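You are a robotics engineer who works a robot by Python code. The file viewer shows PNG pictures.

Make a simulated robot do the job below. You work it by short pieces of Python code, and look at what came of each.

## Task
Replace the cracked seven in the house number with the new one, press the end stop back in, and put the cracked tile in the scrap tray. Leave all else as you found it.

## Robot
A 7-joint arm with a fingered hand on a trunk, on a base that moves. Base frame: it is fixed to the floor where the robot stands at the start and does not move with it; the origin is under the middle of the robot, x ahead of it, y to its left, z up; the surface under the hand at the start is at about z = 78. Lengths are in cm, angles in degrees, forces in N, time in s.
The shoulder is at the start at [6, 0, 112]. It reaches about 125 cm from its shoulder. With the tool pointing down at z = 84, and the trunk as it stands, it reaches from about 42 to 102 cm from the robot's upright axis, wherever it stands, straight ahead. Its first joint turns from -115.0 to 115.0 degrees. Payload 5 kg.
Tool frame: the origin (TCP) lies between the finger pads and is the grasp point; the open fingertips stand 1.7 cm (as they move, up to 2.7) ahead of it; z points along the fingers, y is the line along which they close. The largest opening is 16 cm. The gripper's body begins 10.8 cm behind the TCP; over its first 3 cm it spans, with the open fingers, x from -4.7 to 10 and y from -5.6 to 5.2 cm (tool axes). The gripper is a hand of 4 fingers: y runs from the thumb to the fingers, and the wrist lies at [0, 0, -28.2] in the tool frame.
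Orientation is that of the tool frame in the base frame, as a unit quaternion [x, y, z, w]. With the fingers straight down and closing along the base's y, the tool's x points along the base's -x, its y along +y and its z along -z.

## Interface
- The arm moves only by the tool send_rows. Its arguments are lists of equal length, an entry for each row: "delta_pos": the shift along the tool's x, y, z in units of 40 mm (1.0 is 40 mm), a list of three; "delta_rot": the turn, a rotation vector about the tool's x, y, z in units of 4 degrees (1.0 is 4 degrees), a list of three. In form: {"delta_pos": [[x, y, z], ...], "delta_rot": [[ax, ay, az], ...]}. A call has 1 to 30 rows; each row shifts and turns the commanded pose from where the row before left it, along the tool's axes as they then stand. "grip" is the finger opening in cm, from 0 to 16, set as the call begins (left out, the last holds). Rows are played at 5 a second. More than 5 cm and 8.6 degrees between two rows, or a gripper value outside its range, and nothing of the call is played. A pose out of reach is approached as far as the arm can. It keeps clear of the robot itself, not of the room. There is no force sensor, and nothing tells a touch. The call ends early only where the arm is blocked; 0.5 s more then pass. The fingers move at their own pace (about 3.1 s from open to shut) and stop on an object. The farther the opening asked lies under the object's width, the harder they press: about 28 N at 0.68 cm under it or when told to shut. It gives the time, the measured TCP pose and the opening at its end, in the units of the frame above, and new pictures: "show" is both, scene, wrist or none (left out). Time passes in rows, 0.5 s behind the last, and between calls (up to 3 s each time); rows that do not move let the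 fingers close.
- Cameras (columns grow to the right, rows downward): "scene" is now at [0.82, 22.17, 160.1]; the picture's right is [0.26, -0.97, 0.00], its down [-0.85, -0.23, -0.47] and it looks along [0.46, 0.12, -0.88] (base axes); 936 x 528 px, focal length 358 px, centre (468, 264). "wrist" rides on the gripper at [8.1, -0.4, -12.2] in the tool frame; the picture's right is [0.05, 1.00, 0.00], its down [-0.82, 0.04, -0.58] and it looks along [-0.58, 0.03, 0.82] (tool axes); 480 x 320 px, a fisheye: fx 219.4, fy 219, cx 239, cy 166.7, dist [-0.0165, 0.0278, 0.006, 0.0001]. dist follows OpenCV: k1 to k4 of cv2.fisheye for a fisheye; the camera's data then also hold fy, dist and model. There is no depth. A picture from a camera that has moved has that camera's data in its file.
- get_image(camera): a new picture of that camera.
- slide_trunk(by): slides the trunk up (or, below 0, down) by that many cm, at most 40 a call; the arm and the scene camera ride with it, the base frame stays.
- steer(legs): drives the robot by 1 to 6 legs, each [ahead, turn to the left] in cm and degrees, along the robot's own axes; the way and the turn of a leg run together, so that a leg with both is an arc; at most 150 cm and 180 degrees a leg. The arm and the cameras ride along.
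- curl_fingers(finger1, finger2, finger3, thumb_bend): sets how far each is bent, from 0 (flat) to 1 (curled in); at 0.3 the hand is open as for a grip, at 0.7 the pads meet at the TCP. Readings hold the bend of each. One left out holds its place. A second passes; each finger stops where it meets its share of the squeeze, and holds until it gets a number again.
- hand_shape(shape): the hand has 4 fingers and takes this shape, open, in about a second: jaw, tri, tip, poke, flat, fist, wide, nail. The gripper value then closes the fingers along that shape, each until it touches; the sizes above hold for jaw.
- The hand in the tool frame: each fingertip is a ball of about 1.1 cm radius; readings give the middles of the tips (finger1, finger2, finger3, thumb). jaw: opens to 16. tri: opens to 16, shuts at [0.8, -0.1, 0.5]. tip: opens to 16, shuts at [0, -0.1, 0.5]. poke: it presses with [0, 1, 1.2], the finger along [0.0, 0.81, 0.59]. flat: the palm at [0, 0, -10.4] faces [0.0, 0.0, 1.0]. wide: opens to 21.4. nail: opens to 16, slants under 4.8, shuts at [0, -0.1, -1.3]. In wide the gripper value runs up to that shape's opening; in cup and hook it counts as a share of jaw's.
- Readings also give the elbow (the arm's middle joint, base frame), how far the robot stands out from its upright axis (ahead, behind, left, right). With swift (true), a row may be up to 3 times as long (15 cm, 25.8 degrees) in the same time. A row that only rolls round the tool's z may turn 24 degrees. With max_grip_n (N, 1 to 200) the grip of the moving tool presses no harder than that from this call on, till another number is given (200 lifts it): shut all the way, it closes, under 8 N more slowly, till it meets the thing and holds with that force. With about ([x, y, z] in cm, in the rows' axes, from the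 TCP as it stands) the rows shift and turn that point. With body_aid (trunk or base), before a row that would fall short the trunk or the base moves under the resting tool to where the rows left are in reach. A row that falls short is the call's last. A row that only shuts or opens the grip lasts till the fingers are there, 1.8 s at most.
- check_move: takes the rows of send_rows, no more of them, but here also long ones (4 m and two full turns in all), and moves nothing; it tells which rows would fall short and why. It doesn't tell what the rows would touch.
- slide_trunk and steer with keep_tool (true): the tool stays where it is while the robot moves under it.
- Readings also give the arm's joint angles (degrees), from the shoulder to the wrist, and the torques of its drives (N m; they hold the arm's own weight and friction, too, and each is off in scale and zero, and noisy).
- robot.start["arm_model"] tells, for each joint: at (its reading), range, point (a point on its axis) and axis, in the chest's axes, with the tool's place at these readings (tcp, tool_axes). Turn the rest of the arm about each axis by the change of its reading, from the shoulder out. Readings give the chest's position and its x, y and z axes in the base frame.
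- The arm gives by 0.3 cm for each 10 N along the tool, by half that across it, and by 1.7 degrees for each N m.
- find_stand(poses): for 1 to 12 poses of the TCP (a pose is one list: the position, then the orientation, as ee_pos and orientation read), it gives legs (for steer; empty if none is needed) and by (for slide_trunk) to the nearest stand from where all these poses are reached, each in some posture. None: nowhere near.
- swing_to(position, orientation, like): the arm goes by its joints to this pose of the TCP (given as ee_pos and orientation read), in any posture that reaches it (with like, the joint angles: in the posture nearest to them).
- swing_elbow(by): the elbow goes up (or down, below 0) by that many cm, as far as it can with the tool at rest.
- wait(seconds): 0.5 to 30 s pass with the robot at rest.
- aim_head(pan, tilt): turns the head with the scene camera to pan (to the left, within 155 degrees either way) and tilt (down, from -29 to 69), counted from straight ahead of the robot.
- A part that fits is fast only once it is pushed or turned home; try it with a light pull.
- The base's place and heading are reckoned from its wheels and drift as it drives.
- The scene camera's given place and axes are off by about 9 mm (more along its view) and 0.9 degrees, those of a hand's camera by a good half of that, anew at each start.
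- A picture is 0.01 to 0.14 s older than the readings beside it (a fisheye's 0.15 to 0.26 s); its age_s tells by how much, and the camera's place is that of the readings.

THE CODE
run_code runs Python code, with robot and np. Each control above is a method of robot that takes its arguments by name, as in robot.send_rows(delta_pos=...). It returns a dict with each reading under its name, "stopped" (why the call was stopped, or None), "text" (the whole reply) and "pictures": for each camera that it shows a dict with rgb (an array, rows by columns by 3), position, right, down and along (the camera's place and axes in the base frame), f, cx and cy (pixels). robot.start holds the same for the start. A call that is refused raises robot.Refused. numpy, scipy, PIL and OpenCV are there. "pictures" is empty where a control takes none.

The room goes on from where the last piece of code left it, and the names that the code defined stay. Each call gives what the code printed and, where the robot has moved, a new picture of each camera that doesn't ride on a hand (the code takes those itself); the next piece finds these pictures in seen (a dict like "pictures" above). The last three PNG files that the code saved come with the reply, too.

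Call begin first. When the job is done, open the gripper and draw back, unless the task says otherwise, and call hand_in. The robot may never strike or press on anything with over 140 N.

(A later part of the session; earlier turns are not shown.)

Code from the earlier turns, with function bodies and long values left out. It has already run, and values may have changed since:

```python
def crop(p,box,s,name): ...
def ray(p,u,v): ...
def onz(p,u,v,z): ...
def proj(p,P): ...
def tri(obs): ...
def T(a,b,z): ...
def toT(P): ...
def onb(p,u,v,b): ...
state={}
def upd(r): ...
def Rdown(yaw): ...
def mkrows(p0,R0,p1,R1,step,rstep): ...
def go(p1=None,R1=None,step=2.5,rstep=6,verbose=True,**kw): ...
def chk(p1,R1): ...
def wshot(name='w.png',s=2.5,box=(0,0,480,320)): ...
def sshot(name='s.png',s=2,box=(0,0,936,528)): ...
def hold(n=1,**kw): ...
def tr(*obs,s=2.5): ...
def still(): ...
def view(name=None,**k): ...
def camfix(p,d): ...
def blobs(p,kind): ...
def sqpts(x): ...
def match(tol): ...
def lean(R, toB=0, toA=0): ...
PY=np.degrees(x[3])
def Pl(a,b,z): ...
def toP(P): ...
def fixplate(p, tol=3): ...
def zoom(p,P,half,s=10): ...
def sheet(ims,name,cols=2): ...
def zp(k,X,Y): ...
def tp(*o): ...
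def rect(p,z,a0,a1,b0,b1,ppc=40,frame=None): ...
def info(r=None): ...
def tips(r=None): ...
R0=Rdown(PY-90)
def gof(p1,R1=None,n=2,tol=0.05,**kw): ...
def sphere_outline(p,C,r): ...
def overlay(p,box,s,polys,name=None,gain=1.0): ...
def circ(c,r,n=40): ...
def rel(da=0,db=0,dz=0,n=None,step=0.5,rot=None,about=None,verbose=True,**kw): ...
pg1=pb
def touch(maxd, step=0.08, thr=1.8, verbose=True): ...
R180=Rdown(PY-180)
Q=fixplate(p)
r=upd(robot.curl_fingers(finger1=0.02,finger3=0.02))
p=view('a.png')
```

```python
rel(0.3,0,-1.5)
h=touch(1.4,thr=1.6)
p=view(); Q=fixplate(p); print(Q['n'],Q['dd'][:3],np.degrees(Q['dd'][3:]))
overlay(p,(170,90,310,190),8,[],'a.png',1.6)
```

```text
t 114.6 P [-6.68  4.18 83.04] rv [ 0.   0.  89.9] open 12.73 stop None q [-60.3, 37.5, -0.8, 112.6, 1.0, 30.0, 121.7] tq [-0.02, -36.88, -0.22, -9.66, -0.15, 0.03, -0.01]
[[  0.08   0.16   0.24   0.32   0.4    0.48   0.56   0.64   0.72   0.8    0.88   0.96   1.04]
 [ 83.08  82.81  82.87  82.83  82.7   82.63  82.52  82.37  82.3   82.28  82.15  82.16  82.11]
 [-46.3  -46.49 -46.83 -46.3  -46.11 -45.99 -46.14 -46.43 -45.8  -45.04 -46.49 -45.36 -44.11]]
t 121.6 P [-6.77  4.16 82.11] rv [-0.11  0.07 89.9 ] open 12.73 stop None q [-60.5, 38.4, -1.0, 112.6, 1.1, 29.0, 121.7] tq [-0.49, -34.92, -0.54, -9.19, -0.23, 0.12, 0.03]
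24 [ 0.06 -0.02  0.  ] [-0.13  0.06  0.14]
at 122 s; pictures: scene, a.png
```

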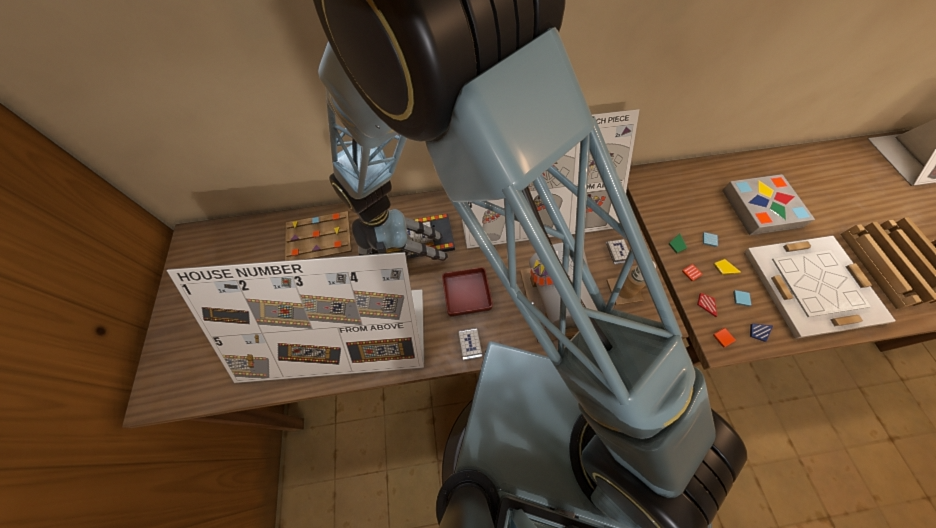

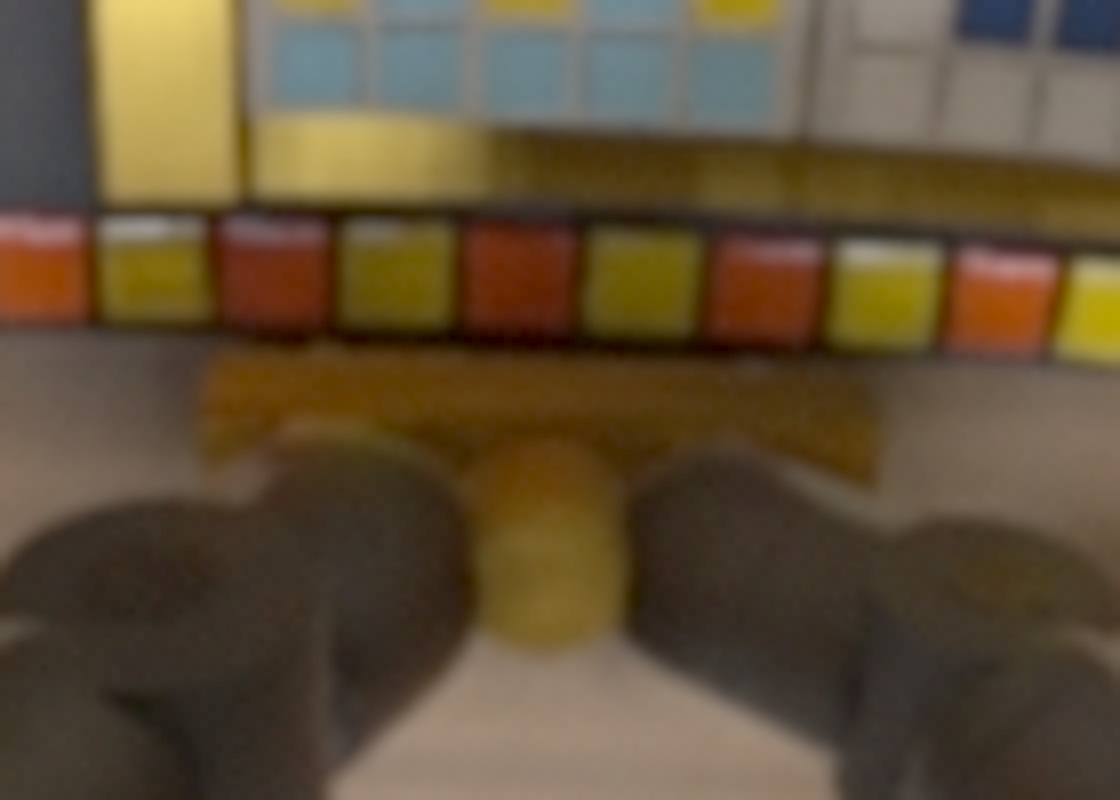

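```python
rel(0,0,0.3)
rel(rot=(0,4,0),n=2,about=(0,0,3.9))
for i in range(3):
    rel(0.14,0,0)
p=view(); Q=fixplate(p); print(Q['n'],Q['dd'][:3],np.degrees(Q['dd'][3:])); info()
overlay(p,(170,90,310,190),8,[],'a.png',1.6)
```

```text
t 122.7 P [-6.73  4.17 82.08] rv [ 0.   0.  89.9] open 12.73 stop None q [-60.5, 38.2, -1.0, 112.6, 1.1, 29.2, 121.6] tq [0.3, -36.6, -0.02, -9.53, -0.08, 0.08, -0.04]
t 123.5 P [-6.56  4.16 82.46] rv [ 2.99 -3.17 89.84] open 12.73 stop None q [-57.8, 39.4, 1.0, 109.7, 2.6, 34.3, 119.3] tq [0.54, -37.38, 0.2, -9.71, -0.1, 0.09, -0.05]
t 123.9 P [-6.44  4.11 82.23] rv [ 2.99 -3.17 89.84] open 12.73 stop None q [-57.8, 39.5, 1.0, 109.6, 2.6, 34.3, 119.3] tq [-0.04, -37.04, 0.16, -10.15, -0.18, 0.21, -0.03]
t 124.2 P [-6.31  4.12 82.25] rv [ 2.99 -3.17 89.84] open 12.73 stop None q [-57.7, 39.6, 1.0, 109.4, 2.6, 34.4, 119.2] tq [0.23, -36.91, 0.17, -10.24, -0.11, 0.26, -0.04]
t 124.8 P [-6.14  4.11 82.4 ] rv [ 2.99 -3.17 89.84] open 12.73 stop None q [-57.6, 39.7, 1.0, 109.1, 2.6, 34.6, 119.1] tq [0.94, -37.31, -0.33, -11.15, -0.24, -0.14, 0.0]
22 [-0.03 -0.04  0.15] [-0.08 -0.14 -0.01]
t 125.3 P [-6.11  4.12 82.4 ] rv [ 3.09 -3.24 89.83] open 12.73 stop None q [-57.5, 39.7, 1.0, 109.1, 2.6, 34.6, 119.0] tq [0.84, -37.89, -0.56, -11.45, -0.29, -0.3, -0.01]
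at 125 s; pictures: scene, a.png
```

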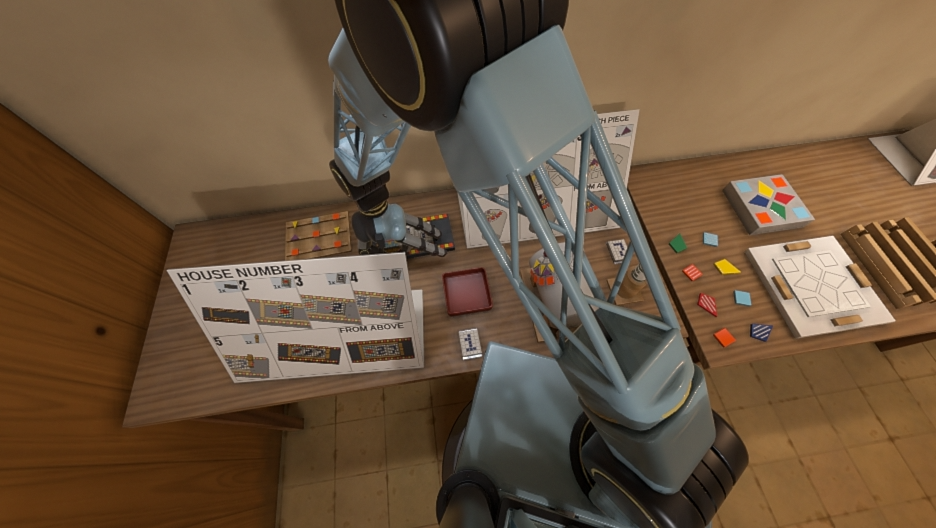

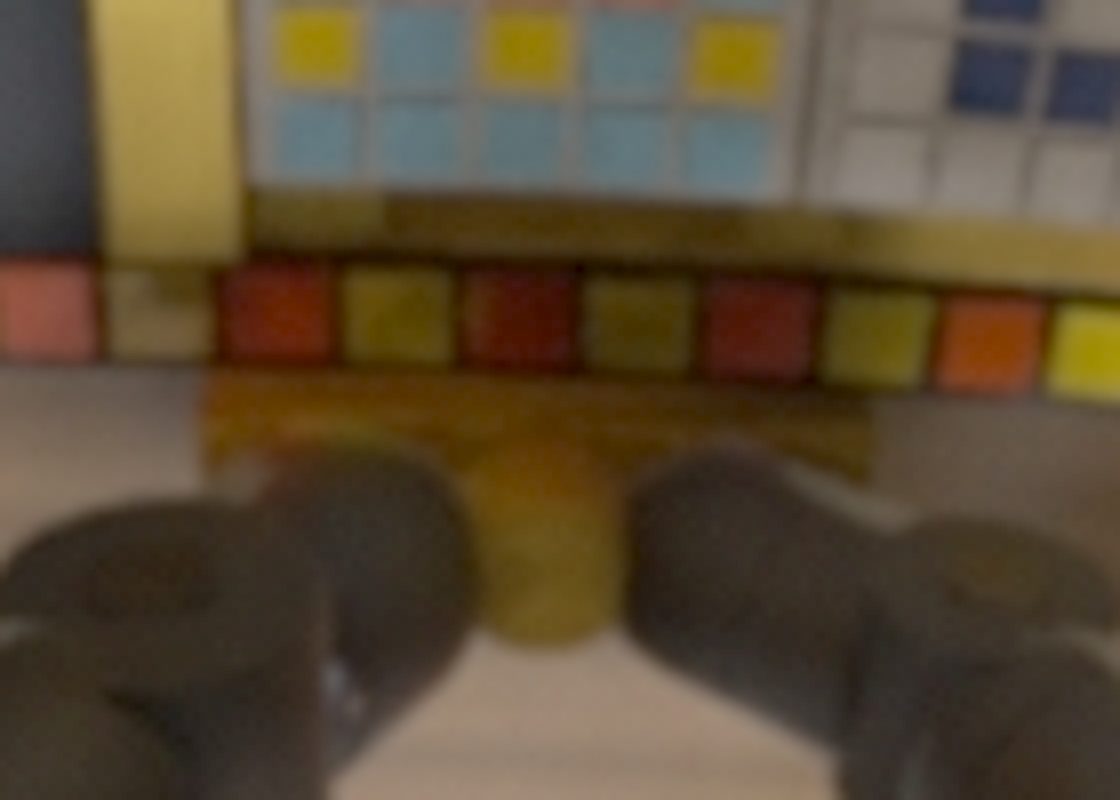

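```python
rel(-0.09,0,0)
rel(0,0,-0.1); rel(0,0,-0.08); rel(0,0,-0.08)
```

```text
t 125.8 P [-6.16  4.23 82.32] rv [ 2.99 -3.17 89.84] open 12.73 stop None q [-57.6, 39.7, 1.0, 109.3, 2.6, 34.4, 119.1] tq [-0.6, -37.77, -0.19, -9.95, -0.2, 0.1, 0.07]
t 126.1 P [-6.16  4.23 82.32] rv [ 2.99 -3.17 89.84] open 12.72 stop None q [-57.6, 39.7, 1.0, 109.3, 2.6, 34.4, 119.1] tq [-0.57, -37.68, -0.18, -9.94, -0.22, 0.12, 0.05]
t 126.5 P [-6.11  4.09 82.16] rv [ 2.99 -3.17 89.84] open 12.7 stop None q [-57.6, 39.8, 0.9, 109.3, 2.6, 34.3, 119.1] tq [-0.52, -37.15, -0.24, -10.07, -0.22, 0.1, 0.06]
t 126.9 P [-6.11  4.11 82.13] rv [ 2.92 -3.28 89.84] open 12.7 stop None q [-57.7, 39.9, 0.9, 109.2, 2.6, 34.3, 119.2] tq [-0.31, -35.75, -0.31, -9.73, -0.22, 0.07, 0.05]
at 127 s; pictures: scene
```

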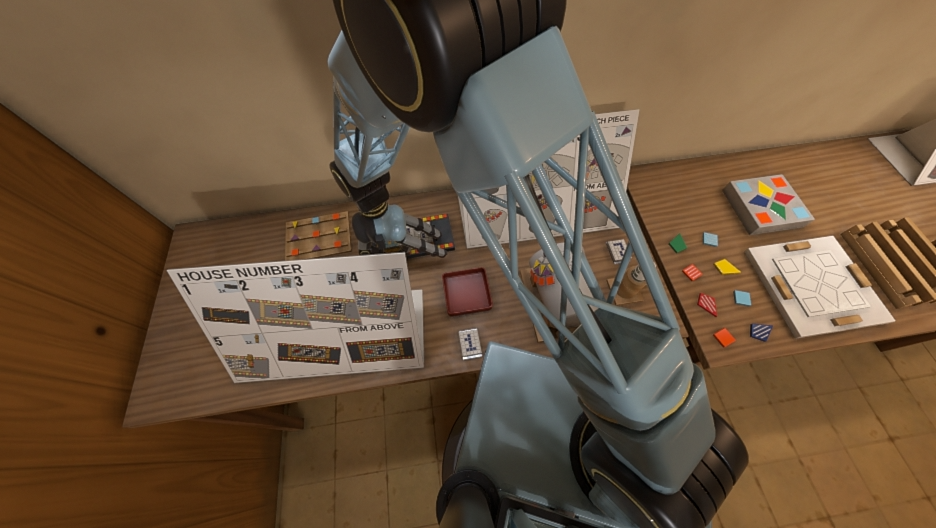

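```python
park_p=state['p'].copy(); park_R=state['R']
p0=view()
r=upd(robot.curl_fingers(finger2=0.62,thumb_bend=0.62)); info(); print(r['fingertips'],r['bend'])
p1=view()
sheet([overlay(p0,(170,90,310,190),5,[],None,1.8),overlay(p1,(170,90,310,190),5,[],None,1.8)],'a.png')
```

```text
t 128.7 P [-6.13  4.2  82.16] rv [ 3.05 -3.06 90.09] open 14.06 stop None q [-57.7, 39.9, 0.9, 109.2, 2.6, 34.3, 119.1] tq [0.01, -35.21, -0.7, -8.55, -0.31, 0.46, 0.06]
[[2.98, 12.41, -1.52], [0.02, 2.65, 0.74], [-3.05, 12.52, -1.47], [0.06, -2.77, 0.36]] [0.02, 0.62, 0.01, 0.62]
at 129 s; pictures: scene, a.png
```

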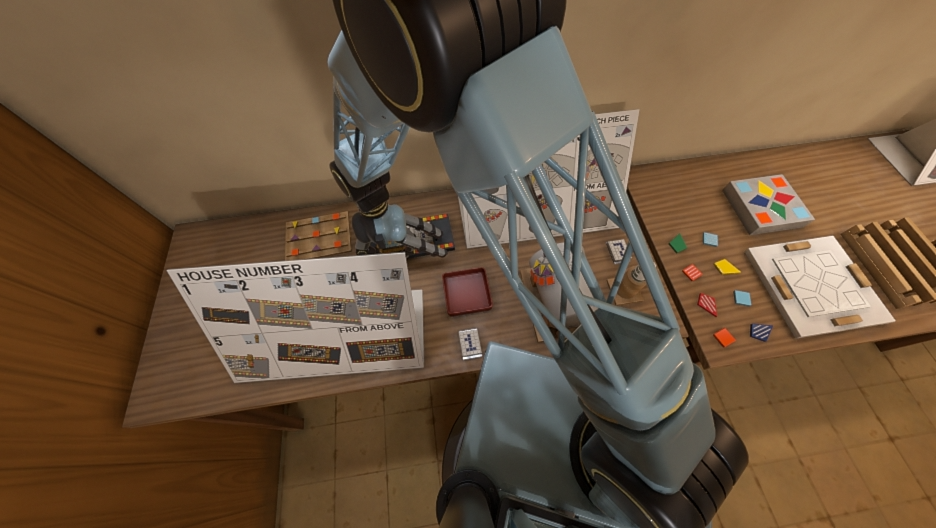

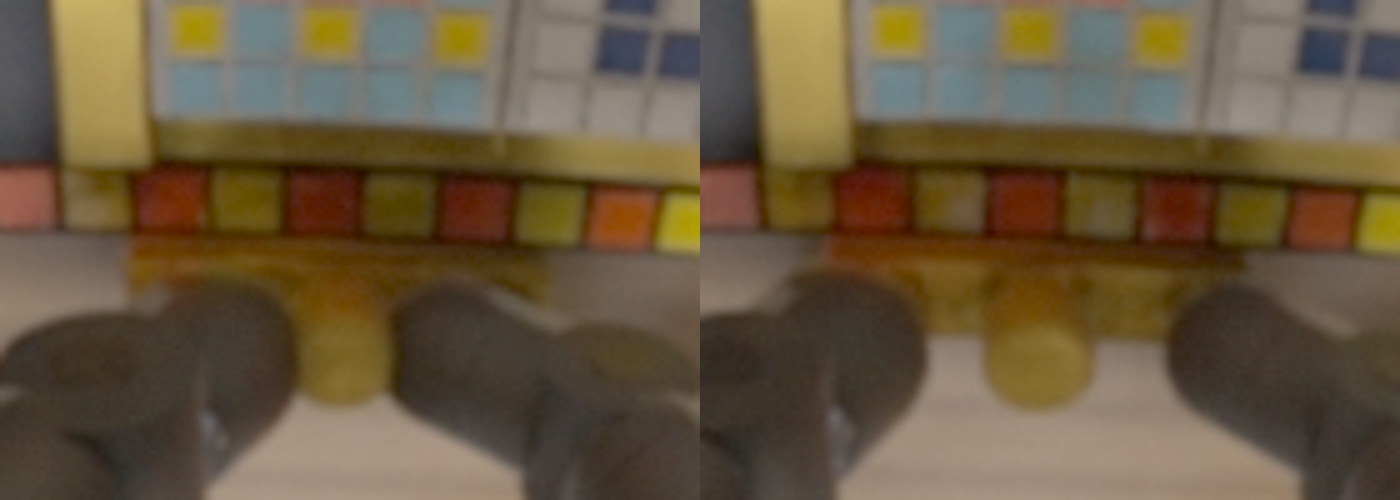

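```python
rel(0.02,0,0.4,n=6)
p0=view()
rel(0.2,0,3,n=6)
p1=view(); pk1=p1
sheet([overlay(p0,(170,90,310,190),5,[],None,1.8),overlay(p1,(170,90,310,190),5,[],None,1.8)],'a.png')
```

```text
t 130.6 P [-6.14  4.24 82.52] rv [ 2.98 -3.17 89.98] open 14.15 stop None q [-57.7, 39.6, 0.9, 109.2, 2.6, 34.6, 119.1] tq [-0.32, -36.7, -0.03, -10.13, -0.13, 0.24, 0.01]
t 132.7 P [-6.01  4.06 85.53] rv [ 3.16 -3.13 89.97] open 14.15 stop None q [-57.7, 36.8, 0.7, 109.1, 2.7, 37.4, 119.0] tq [0.34, -35.35, -0.17, -10.82, -0.2, 0.26, -0.03]
at 133 s; pictures: scene, a.png
```

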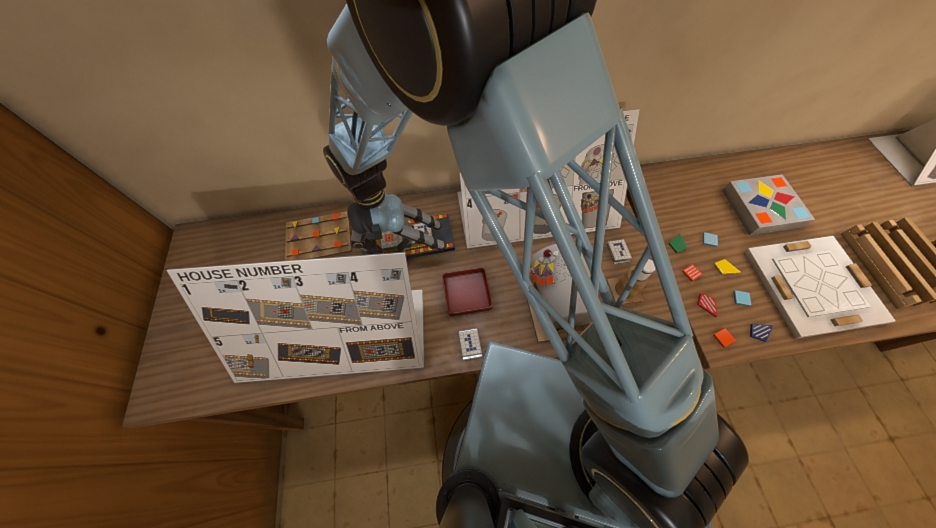

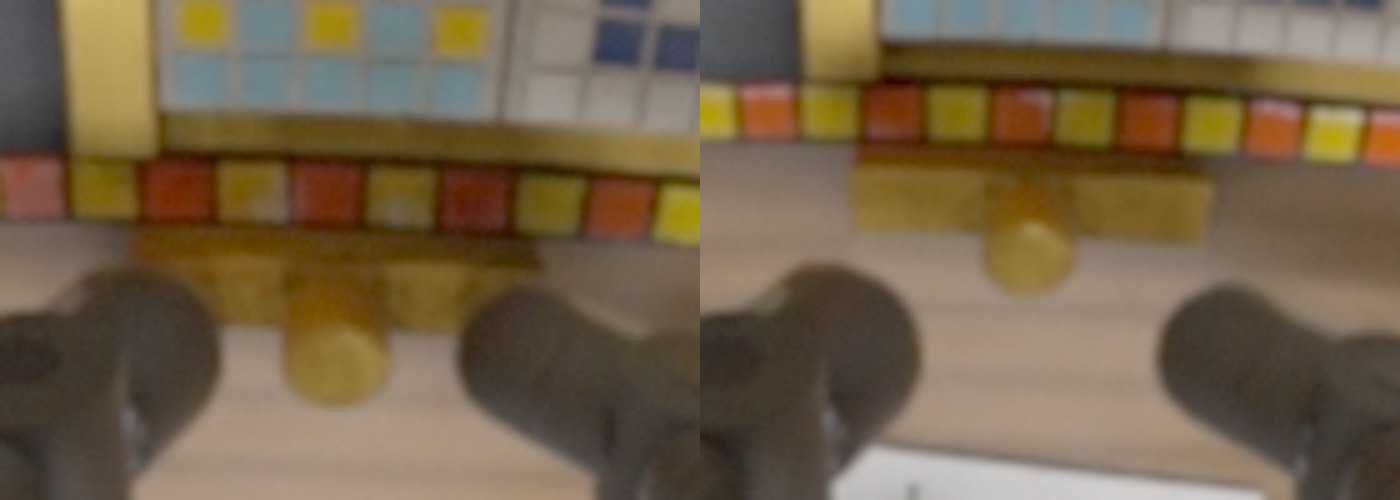

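```python
go(Pl(-4,4,91),R180)
go(Pl(0,2,91),R0,rstep=6)
upd(robot.hand_shape(shape='tip')); hold(grip=7.2); hold(2)
gof(Pl(0,-4.45,85),R0); print(state['r']['fingertips'])
rel(0,0,82.6-state['p'][2])
h=touch(1.0,thr=1.6)
p=view(); Q=fixplate(p); print(Q['n'],Q['dd'][:3],np.degrees(Q['dd'][3:])); print(tips())
overlay(p,(140,70,340,210),6,[],'a.png',1.5)
```

```text
t 134.2 P [-3.93  4.14 90.96] rv [ 0.39 -0.09 89.9 ] open 14.15 stop None q [-58.4, 32.3, -0.3, 108.1, 0.7, 39.5, 120.5] tq [0.21, -35.36, -0.56, -11.33, -0.22, 0.03, -0.01]
t 137.5 P [ 0.07  2.04 91.  ] rv [-0.18 -0.29 -0.4 ] open 14.15 stop None q [-38.5, 35.9, 21.8, 104.5, -19.2, 43.0, 43.3] tq [-0.3, -35.6, 3.63, -12.08, -0.23, -0.03, 0.04]
t 141.9 P [ 0.06 -4.64 84.77] rv [0.37 0.17 0.43] open 7.27 stop None q [-34.1, 38.8, 19.6, 109.4, -20.7, 35.4, 40.0] tq [-0.43, -36.44, 3.83, -10.71, -0.11, -0.09, -0.06]
[[2.95, 12.53, -1.48], [-0.04, 4.66, 0.61], [-2.93, 12.54, -1.53], [0.02, -4.93, 0.34]]
t 143.4 P [ 0.09 -4.64 82.69] rv [0.22 0.14 0.43] open 7.27 stop None q [-34.9, 40.8, 18.5, 109.3, -21.5, 33.5, 40.6] tq [-0.53, -36.22, 3.61, -10.29, -0.2, -0.11, 0.04]
[[  0.08   0.16   0.24   0.32   0.4    0.48   0.56   0.64   0.72   0.8    0.88   0.96]
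 [ 82.66  82.52  82.39  82.29  82.29  82.13  82.15  82.01  82.02  81.77  81.77  81.72]
 [-46.85 -47.19 -46.15 -46.98 -46.23 -47.17 -46.73 -46.96 -46.4  -46.87 -46.96 -45.24]]
t 148.3 P [ 0.19 -4.55 81.72] rv [0.22 0.14 0.43] open 7.25 stop None q [-35.3, 41.5, 18.0, 109.2, -21.8, 32.6, 40.9] tq [-0.48, -36.3, 3.59, -8.94, -0.16, -0.07, 0.01]
19 [-0.11 -0.04 -0.02] [ 0.05 -0.31 -0.05]
[[12.71 -1.69 83.19]
 [ 4.82 -4.64 81.12]
 [12.69 -7.57 83.23]
 [-4.77 -4.54 81.41]]
at 149 s; pictures: scene, a.png
```

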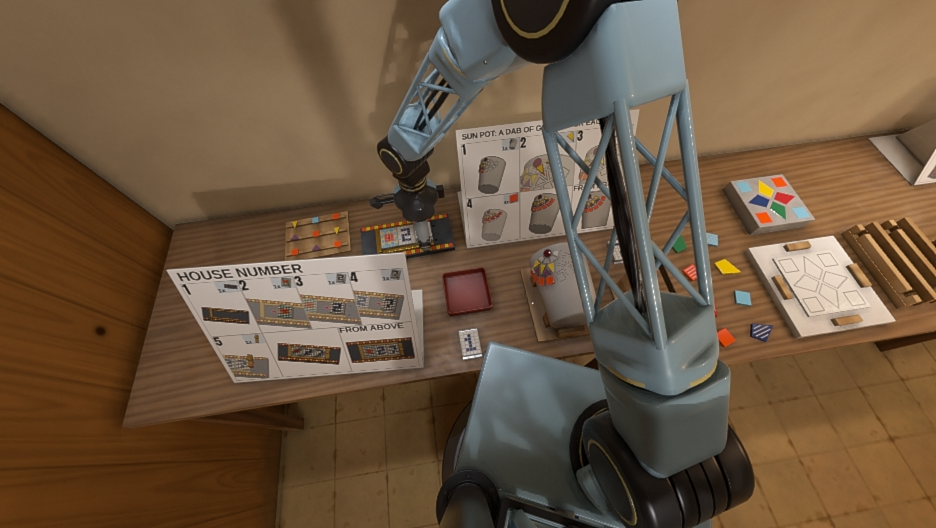

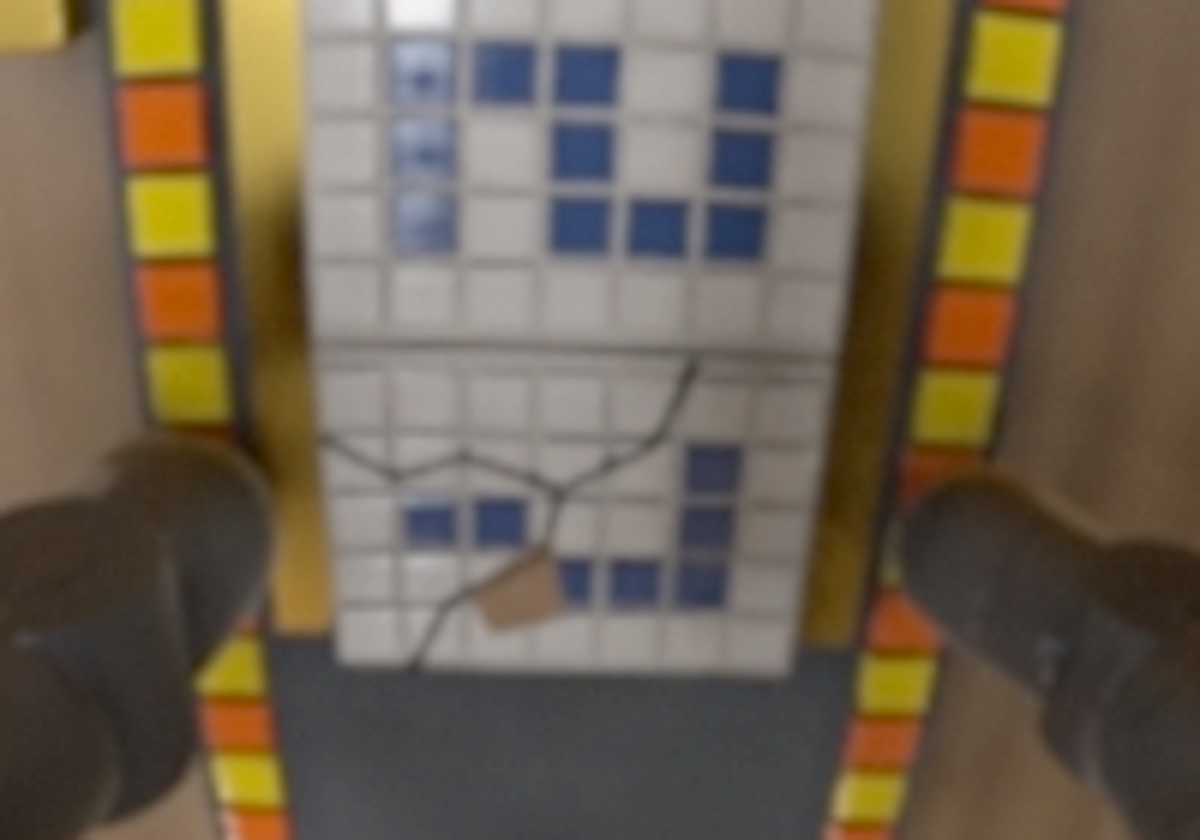

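```python
rel(-0.15,0.1,0.5,rot=(0,0,0.3),n=2)
hold(grip=4.5,max_grip_n=8); r=hold(4); info(); print(r['fingertips'],r['bend'])
p=view(); overlay(p,(140,70,340,210),6,[],'a.png',1.5); pt0=p
```

```text
t 149.5 P [ 0.18 -4.57 82.22] rv [ 0.12  0.2  -0.08] open 7.2 stop None q [-35.2, 41.1, 18.2, 109.4, -21.8, 32.9, 40.5] tq [0.35, -37.61, 4.21, -10.3, -0.07, 0.0, -0.05]
t 151.8 P [ 0.11 -4.51 82.29] rv [ 0.12  0.2  -0.08] open 4.94 stop None q [-35.2, 41.0, 18.2, 109.4, -21.8, 33.0, 40.4] tq [-0.27, -35.31, 3.86, -8.78, -0.09, 0.06, 0.0]
[[2.99, 10.8, -0.22], [0.03, 3.37, 0.62], [-3.02, 10.82, -0.29], [-0.02, -3.75, 0.35]] [0.16, 0.59, 0.17, 0.57]
at 152 s; pictures: scene, a.png
```

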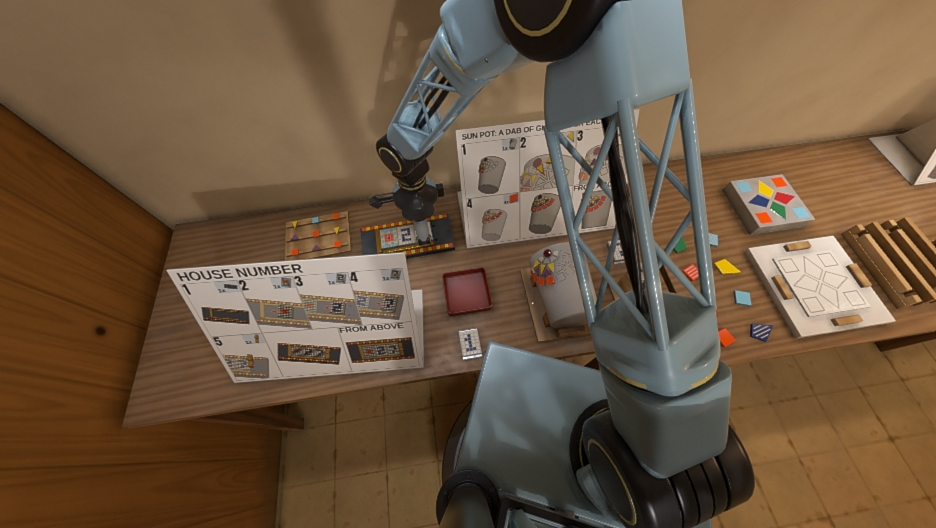

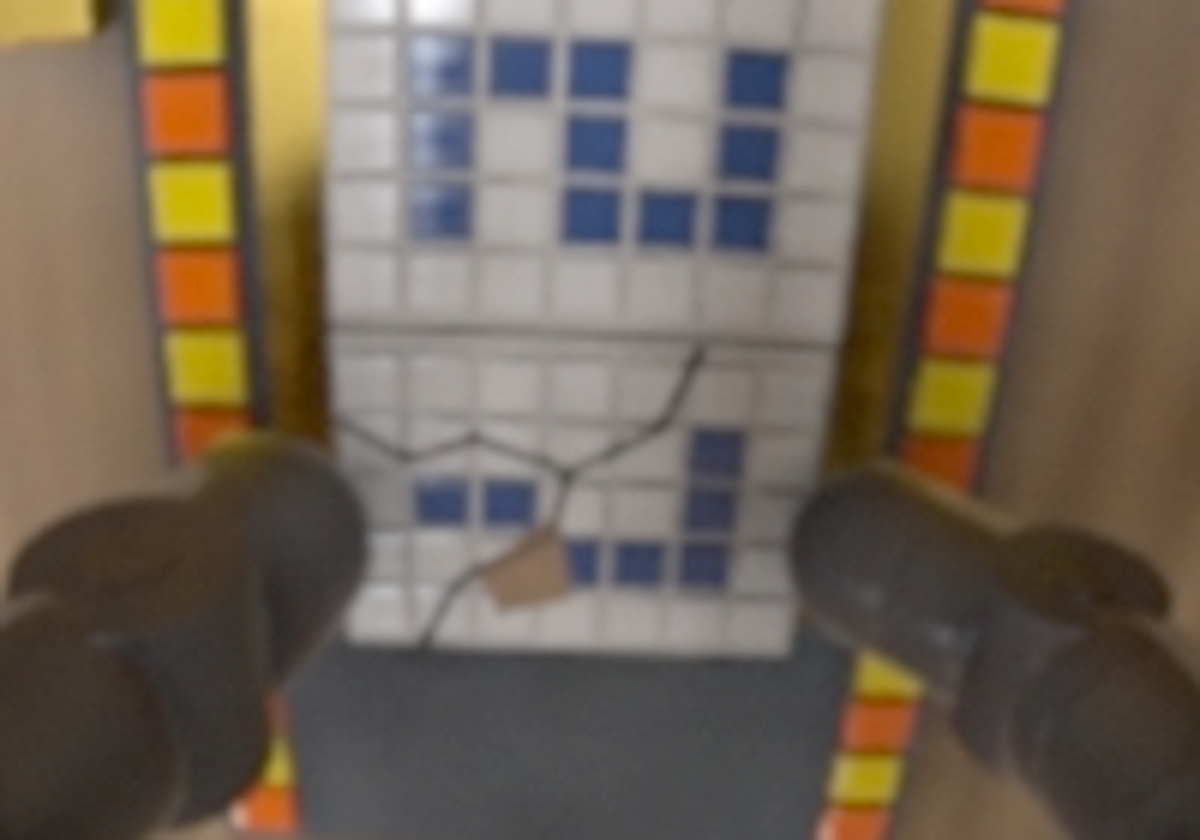

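```python
rel(0,-0.6,0,step=0.15)
rel(0,-1.4,0,step=0.2)
p=view(); overlay(p,(140,40,340,210),5,[],'a.png',1.5)
Q=fixplate(p); print(Q['n'],Q['dd'][:3],np.degrees(Q['dd'][3:]))
```

```text
t 153.4 P [ 0.15 -5.03 82.21] rv [ 0.12  0.2  -0.08] open 4.87 stop None q [-34.6, 40.9, 18.3, 109.6, -21.7, 32.8, 40.0] tq [1.73, -34.67, 2.22, -8.32, -0.33, 0.32, -0.05]
t 155.3 P [ 0.25 -6.38 82.7 ] rv [-0.11  0.47 -0.24] open 4.0 stop None q [-33.4, 40.2, 18.3, 110.6, -21.7, 32.3, 38.9] tq [1.6, -30.31, 1.2, -5.49, -0.31, 0.72, -0.01]
18 [-0.07 -0.04 -0.01] [ 0.04 -0.1  -0.06]
at 156 s; pictures: scene, a.png
```

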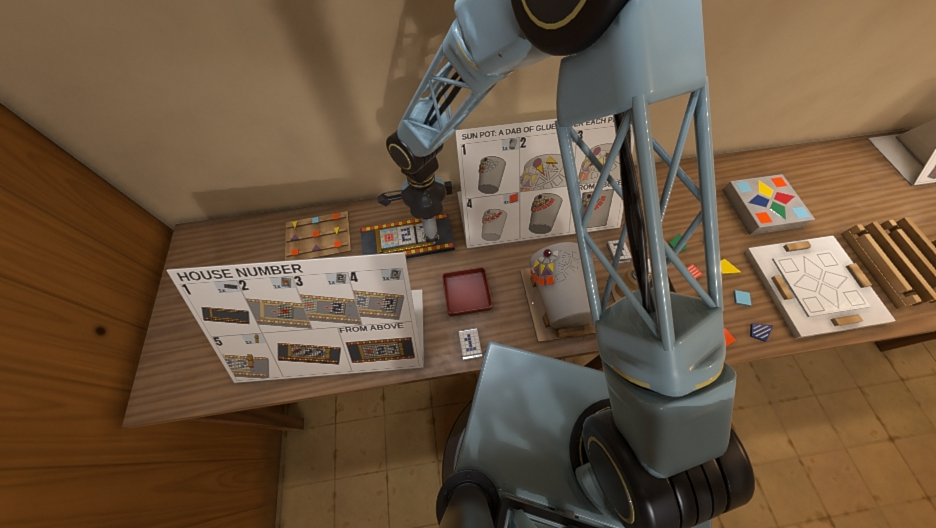

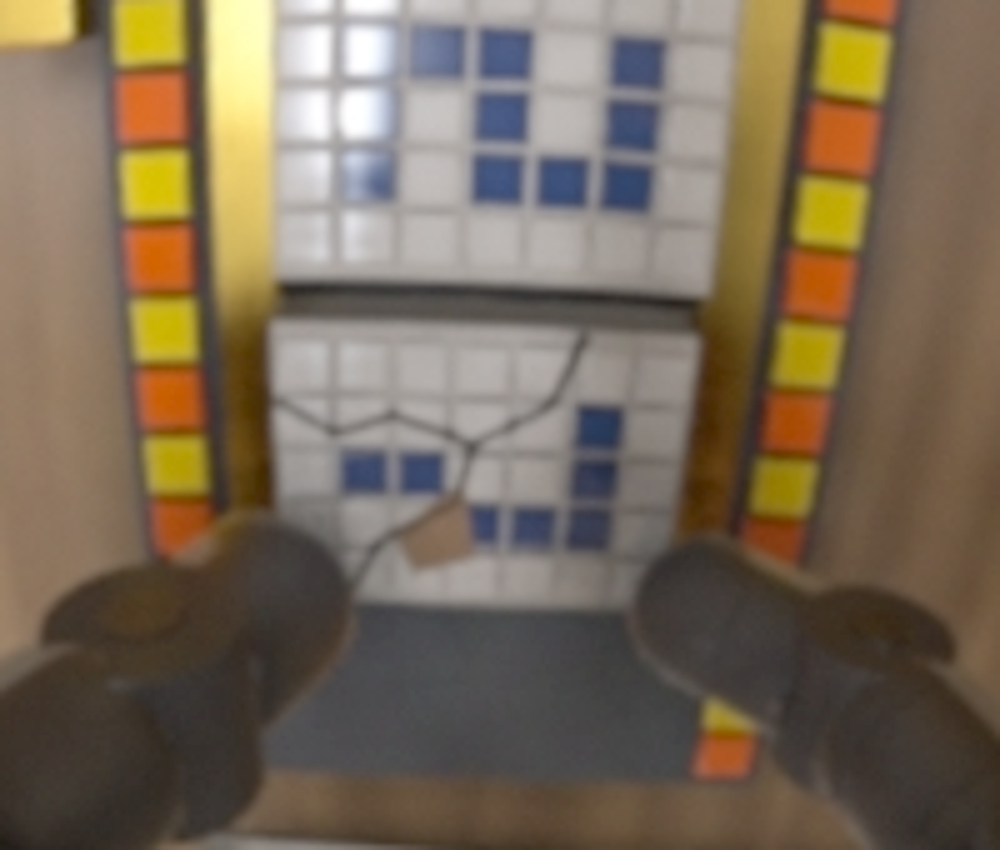

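```python
hold(grip=7.2); rel(0,0,1.0); rel(0,2,4,step=1)
p=view(); Q=fixplate(p); rect(Q,81.0,-6,6,-13,3,60).save('a.png')
go(Pl(0,0,93),R0)
r=upd(robot.hand_shape(shape='poke')); r=hold(3); print(r['fingertips'],r['bend'])
p=view('b.png')
sshot('c.png',6,(330,110,500,260))
```

```text
t 157.6 P [-0.02 -6.53 83.06] rv [ 0.12  0.2  -0.14] open 7.2 stop None q [-33.2, 39.7, 18.5, 110.7, -21.4, 33.0, 38.7] tq [-0.01, -36.57, 4.11, -9.61, -0.08, -0.01, -0.01]
t 159.1 P [ 0.05 -4.41 87.12] rv [ 0.12  0.2  -0.14] open 7.2 stop None q [-33.3, 36.8, 20.7, 109.4, -20.1, 37.3, 39.2] tq [0.32, -35.18, 4.07, -11.09, -0.04, -0.03, -0.03]
t 160.5 P [-0.13 -0.16 93.08] rv [ 0.08 -0.31 -0.14] open 7.2 stop None q [-36.2, 33.6, 22.4, 105.6, -17.8, 44.6, 40.9] tq [0.68, -34.03, 4.0, -12.45, -0.07, 0.02, -0.05]
[[2.96, 1.35, -3.99], [-0.04, 1.37, -3.87], [-3.06, 1.39, -3.84], [-0.04, -0.05, 0.39]] [0.81, 0.81, 0.81, 0.35]
at 163 s; pictures: scene, a.png, b.png, c.png
```

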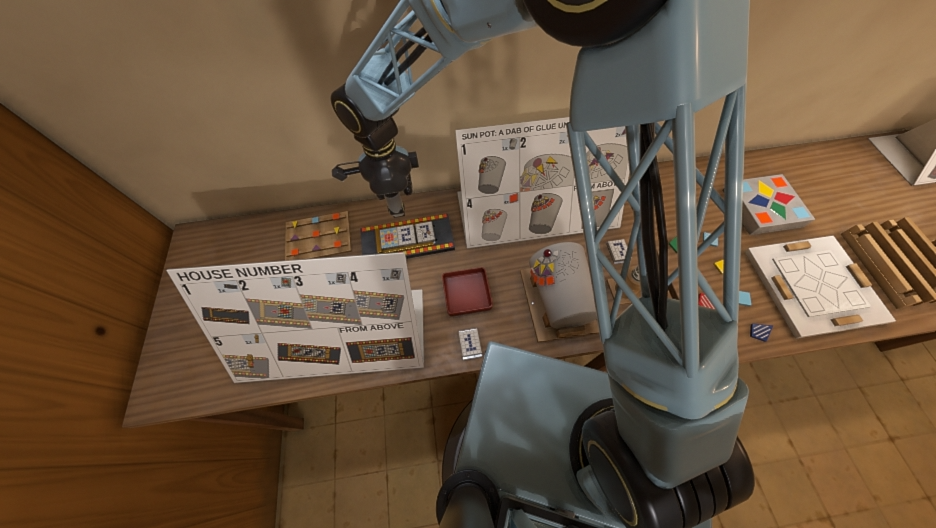

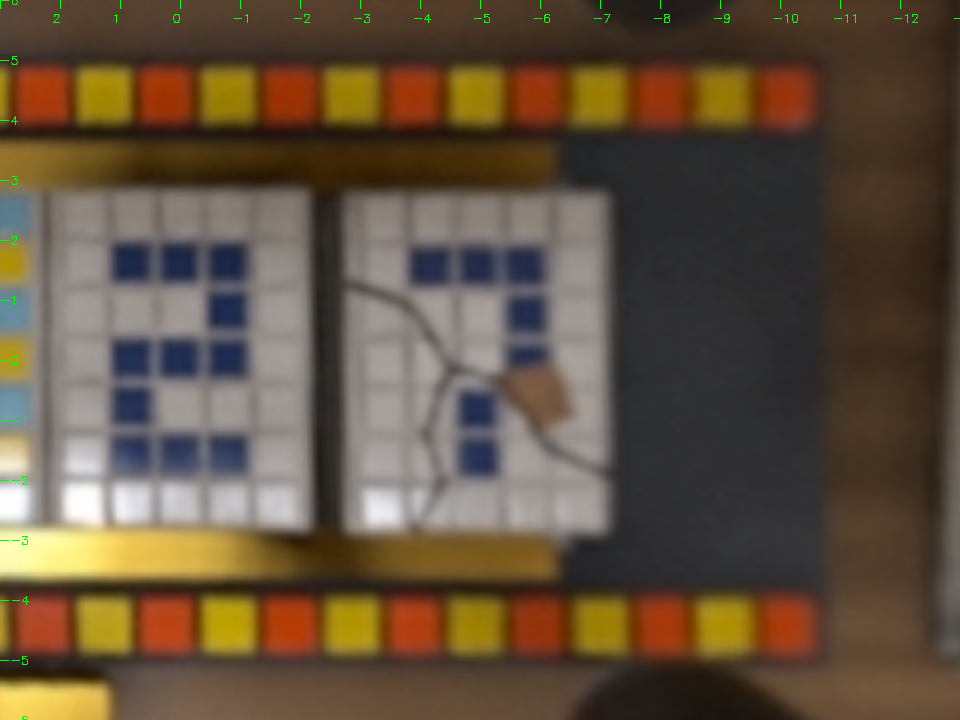

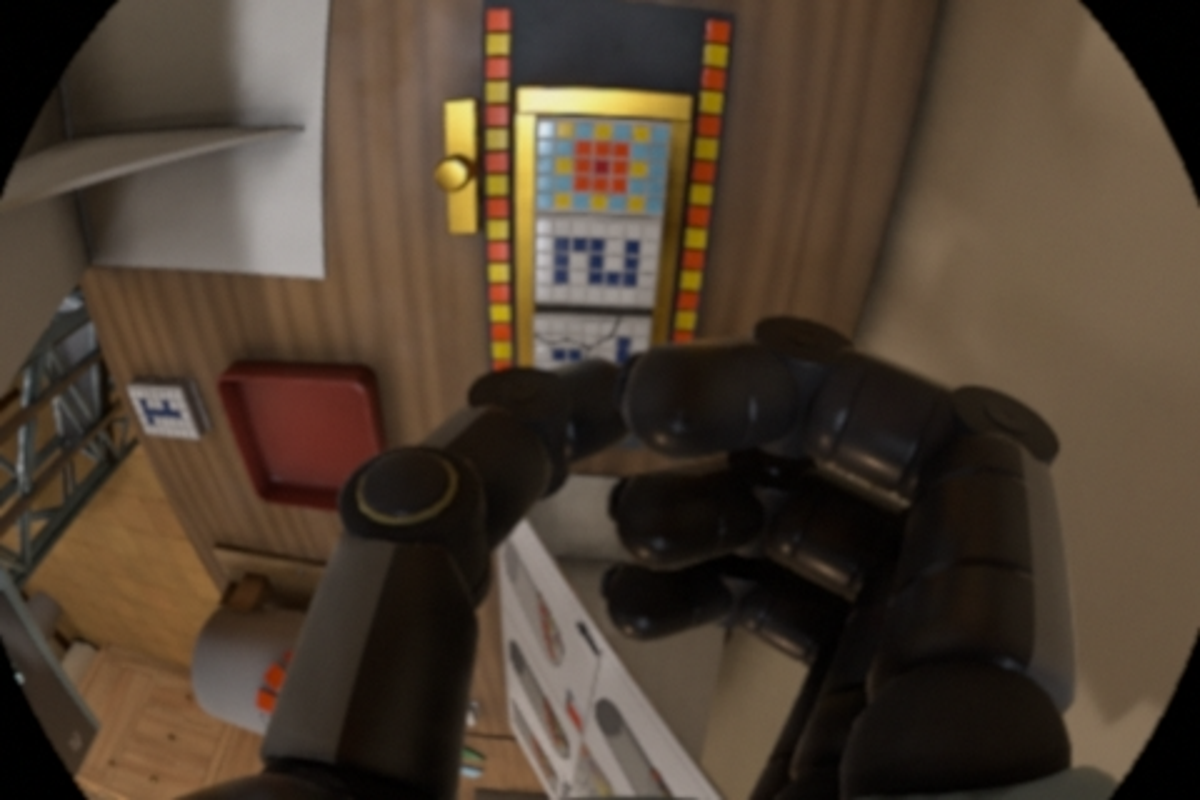

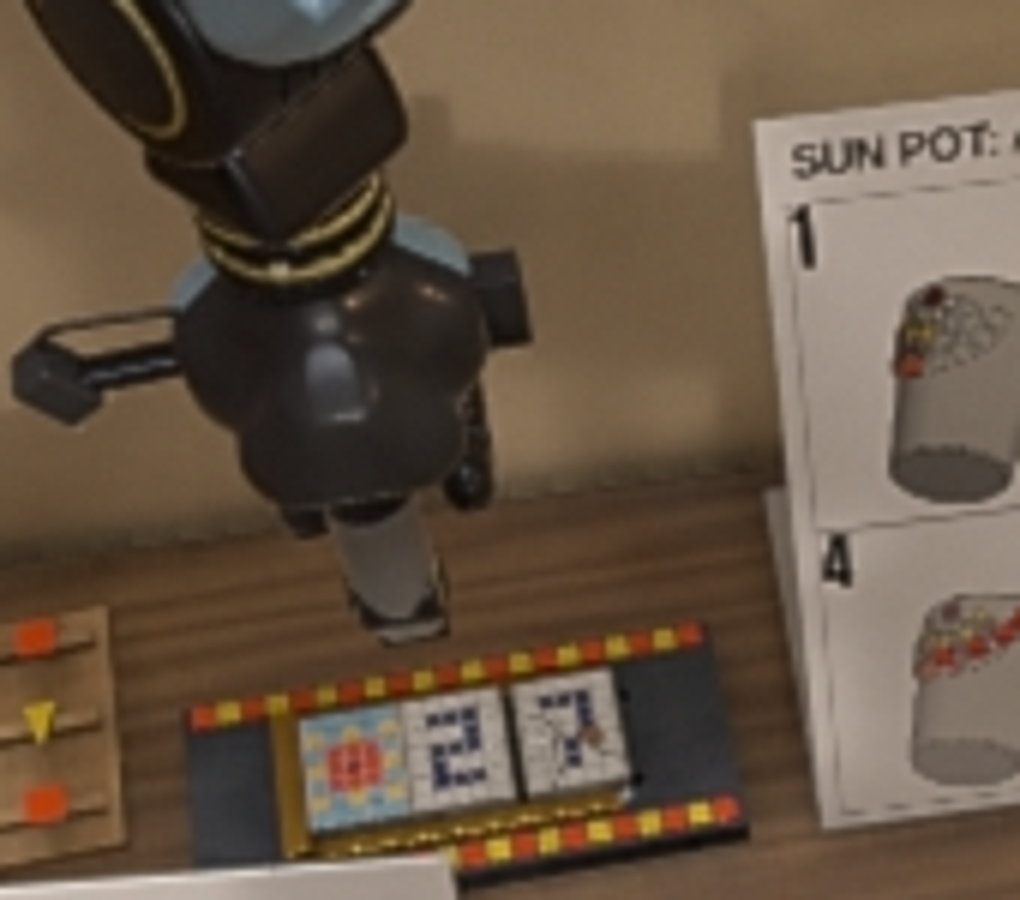

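```python
go(Pl(0,1,92),R180,rstep=6)
gof(Pl(0,-2.45,84.0),R180)
p=view(); Q=fixplate(p); print(Q['n'],Q['dd'][:3],np.degrees(Q['dd'][3:])); print(tips())
overlay(p,(140,60,340,210),6,[],'a.png',1.6)
rel(0,0,83.4-state['p'][2])
h=touch(1.0,thr=1.6)
p=view();overlay(p,(140,60,340,210),6,[],'b.png',1.6)
```

```text
t 167.2 P [ 0.11  1.16 92.05] rv [-0.04  0.17 90.15] open 0.01 stop None q [-53.8, 32.8, 0.5, 104.9, -0.4, 42.1, 117.7] tq [-0.55, -35.25, 0.18, -12.1, -0.24, -0.07, -0.06]
t 169.6 P [ 0.03 -2.44 84.08] rv [ 0.33 -0.2  90.01] open 0.01 stop None q [-51.0, 38.5, 0.3, 108.2, 0.1, 33.6, 114.1] tq [0.43, -36.8, 0.26, -10.16, -0.11, 0.06, -0.06]
25 [-0.04 -0.07 -0.03] [-0.02 -0.06 -0.08]
[[ 3.04 -3.81 88.04]
 [ 0.04 -3.83 87.94]
 [-2.99 -3.85 87.94]
 [ 0.   -2.41 83.68]]
t 170.8 P [-0.06 -2.33 83.31] rv [ 0.37 -0.37 90.01] open 0.01 stop None q [-51.0, 39.1, 0.3, 108.0, 0.2, 33.1, 114.1] tq [-0.61, -36.91, -0.15, -10.5, -0.11, 0.0, 0.04]
[[  0.08   0.16   0.24   0.32   0.4    0.48]
 [ 83.35  83.13  83.15  82.95  82.95  82.95]
 [-47.2  -48.15 -47.65 -47.64 -46.96 -45.81]]
t 173.2 P [ 0.16 -2.33 82.95] rv [ 0.37 -0.37 90.01] open 0.01 stop None q [-50.9, 39.5, 0.3, 108.0, 0.2, 32.7, 114.0] tq [-0.28, -35.95, -0.61, -9.86, -0.29, -0.05, 0.05]
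at 174 s; pictures: scene, a.png, b.png
```

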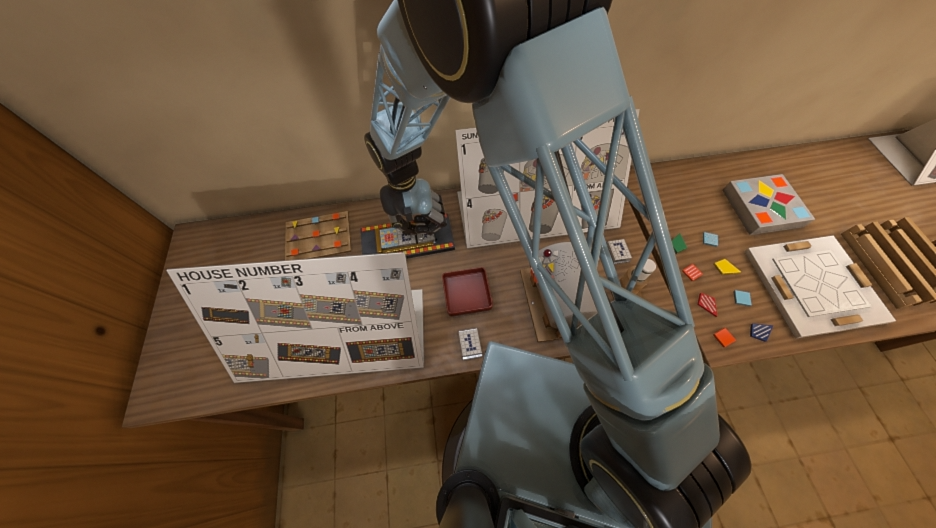

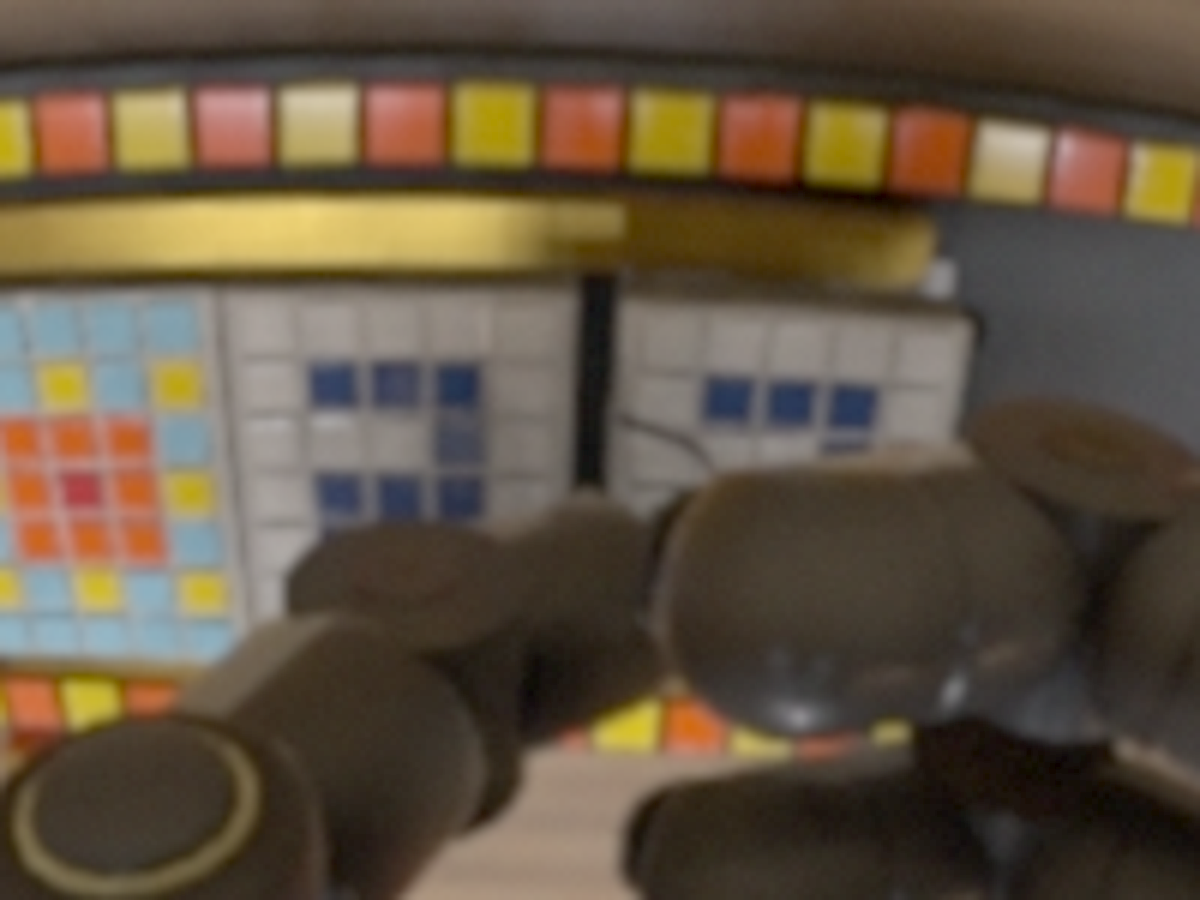

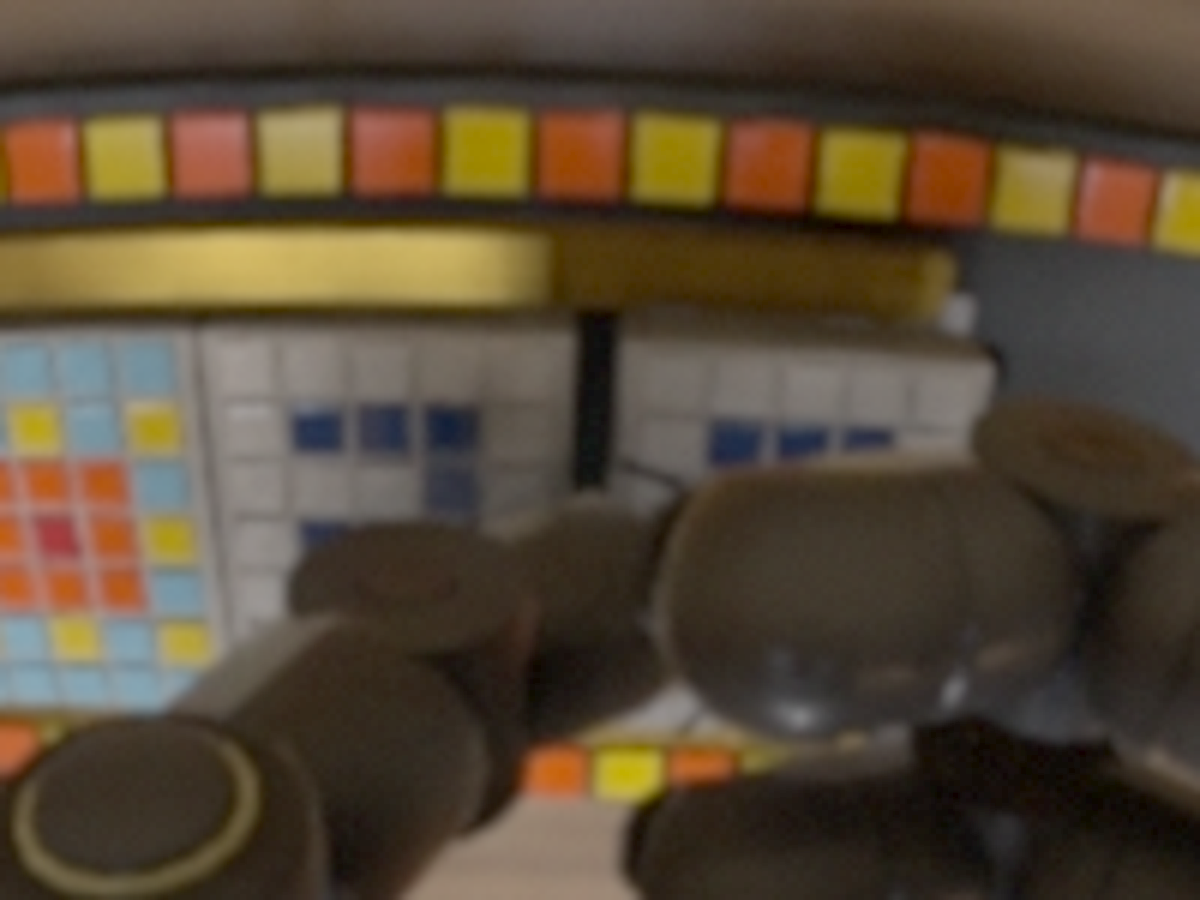

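```python
ims=[]
for i in range(4):
    rel(0,-0.2,-0.09)
    p=view(); Q=fixplate(p); ims.append(rect(Q,81.0,-1,5,-10,2,50))
sheet(ims,'a.png')
```

```text
t 174.3 P [ 0.12 -2.46 82.99] rv [ 0.46  0.02 90.12] open 0.01 stop None q [-50.8, 39.5, 0.3, 108.1, 0.2, 32.6, 113.9] tq [1.05, -33.76, -0.86, -8.3, -0.32, 0.13, -0.02]
t 175.3 P [ 0.07 -2.76 82.88] rv [ 0.35  0.08 90.12] open 0.01 stop None q [-50.7, 39.4, 0.3, 108.3, 0.2, 32.4, 113.7] tq [1.43, -32.31, -1.21, -7.47, -0.39, 0.23, -0.01]
t 176.3 P [-0.1  -2.99 82.91] rv [ 0.35  0.08 90.12] open 0.01 stop None q [-50.5, 39.3, 0.3, 108.4, 0.2, 32.3, 113.5] tq [1.22, -32.24, -1.16, -7.35, -0.4, 0.24, -0.04]
t 177.3 P [ 0.13 -3.06 82.91] rv [ 0.42  0.19 90.12] open 0.01 stop None q [-50.3, 39.3, 0.3, 108.5, 0.2, 32.2, 113.3] tq [2.11, -29.42, -2.07, -6.0, -0.6, 0.31, 0.0]
at 178 s; pictures: scene, a.png
```

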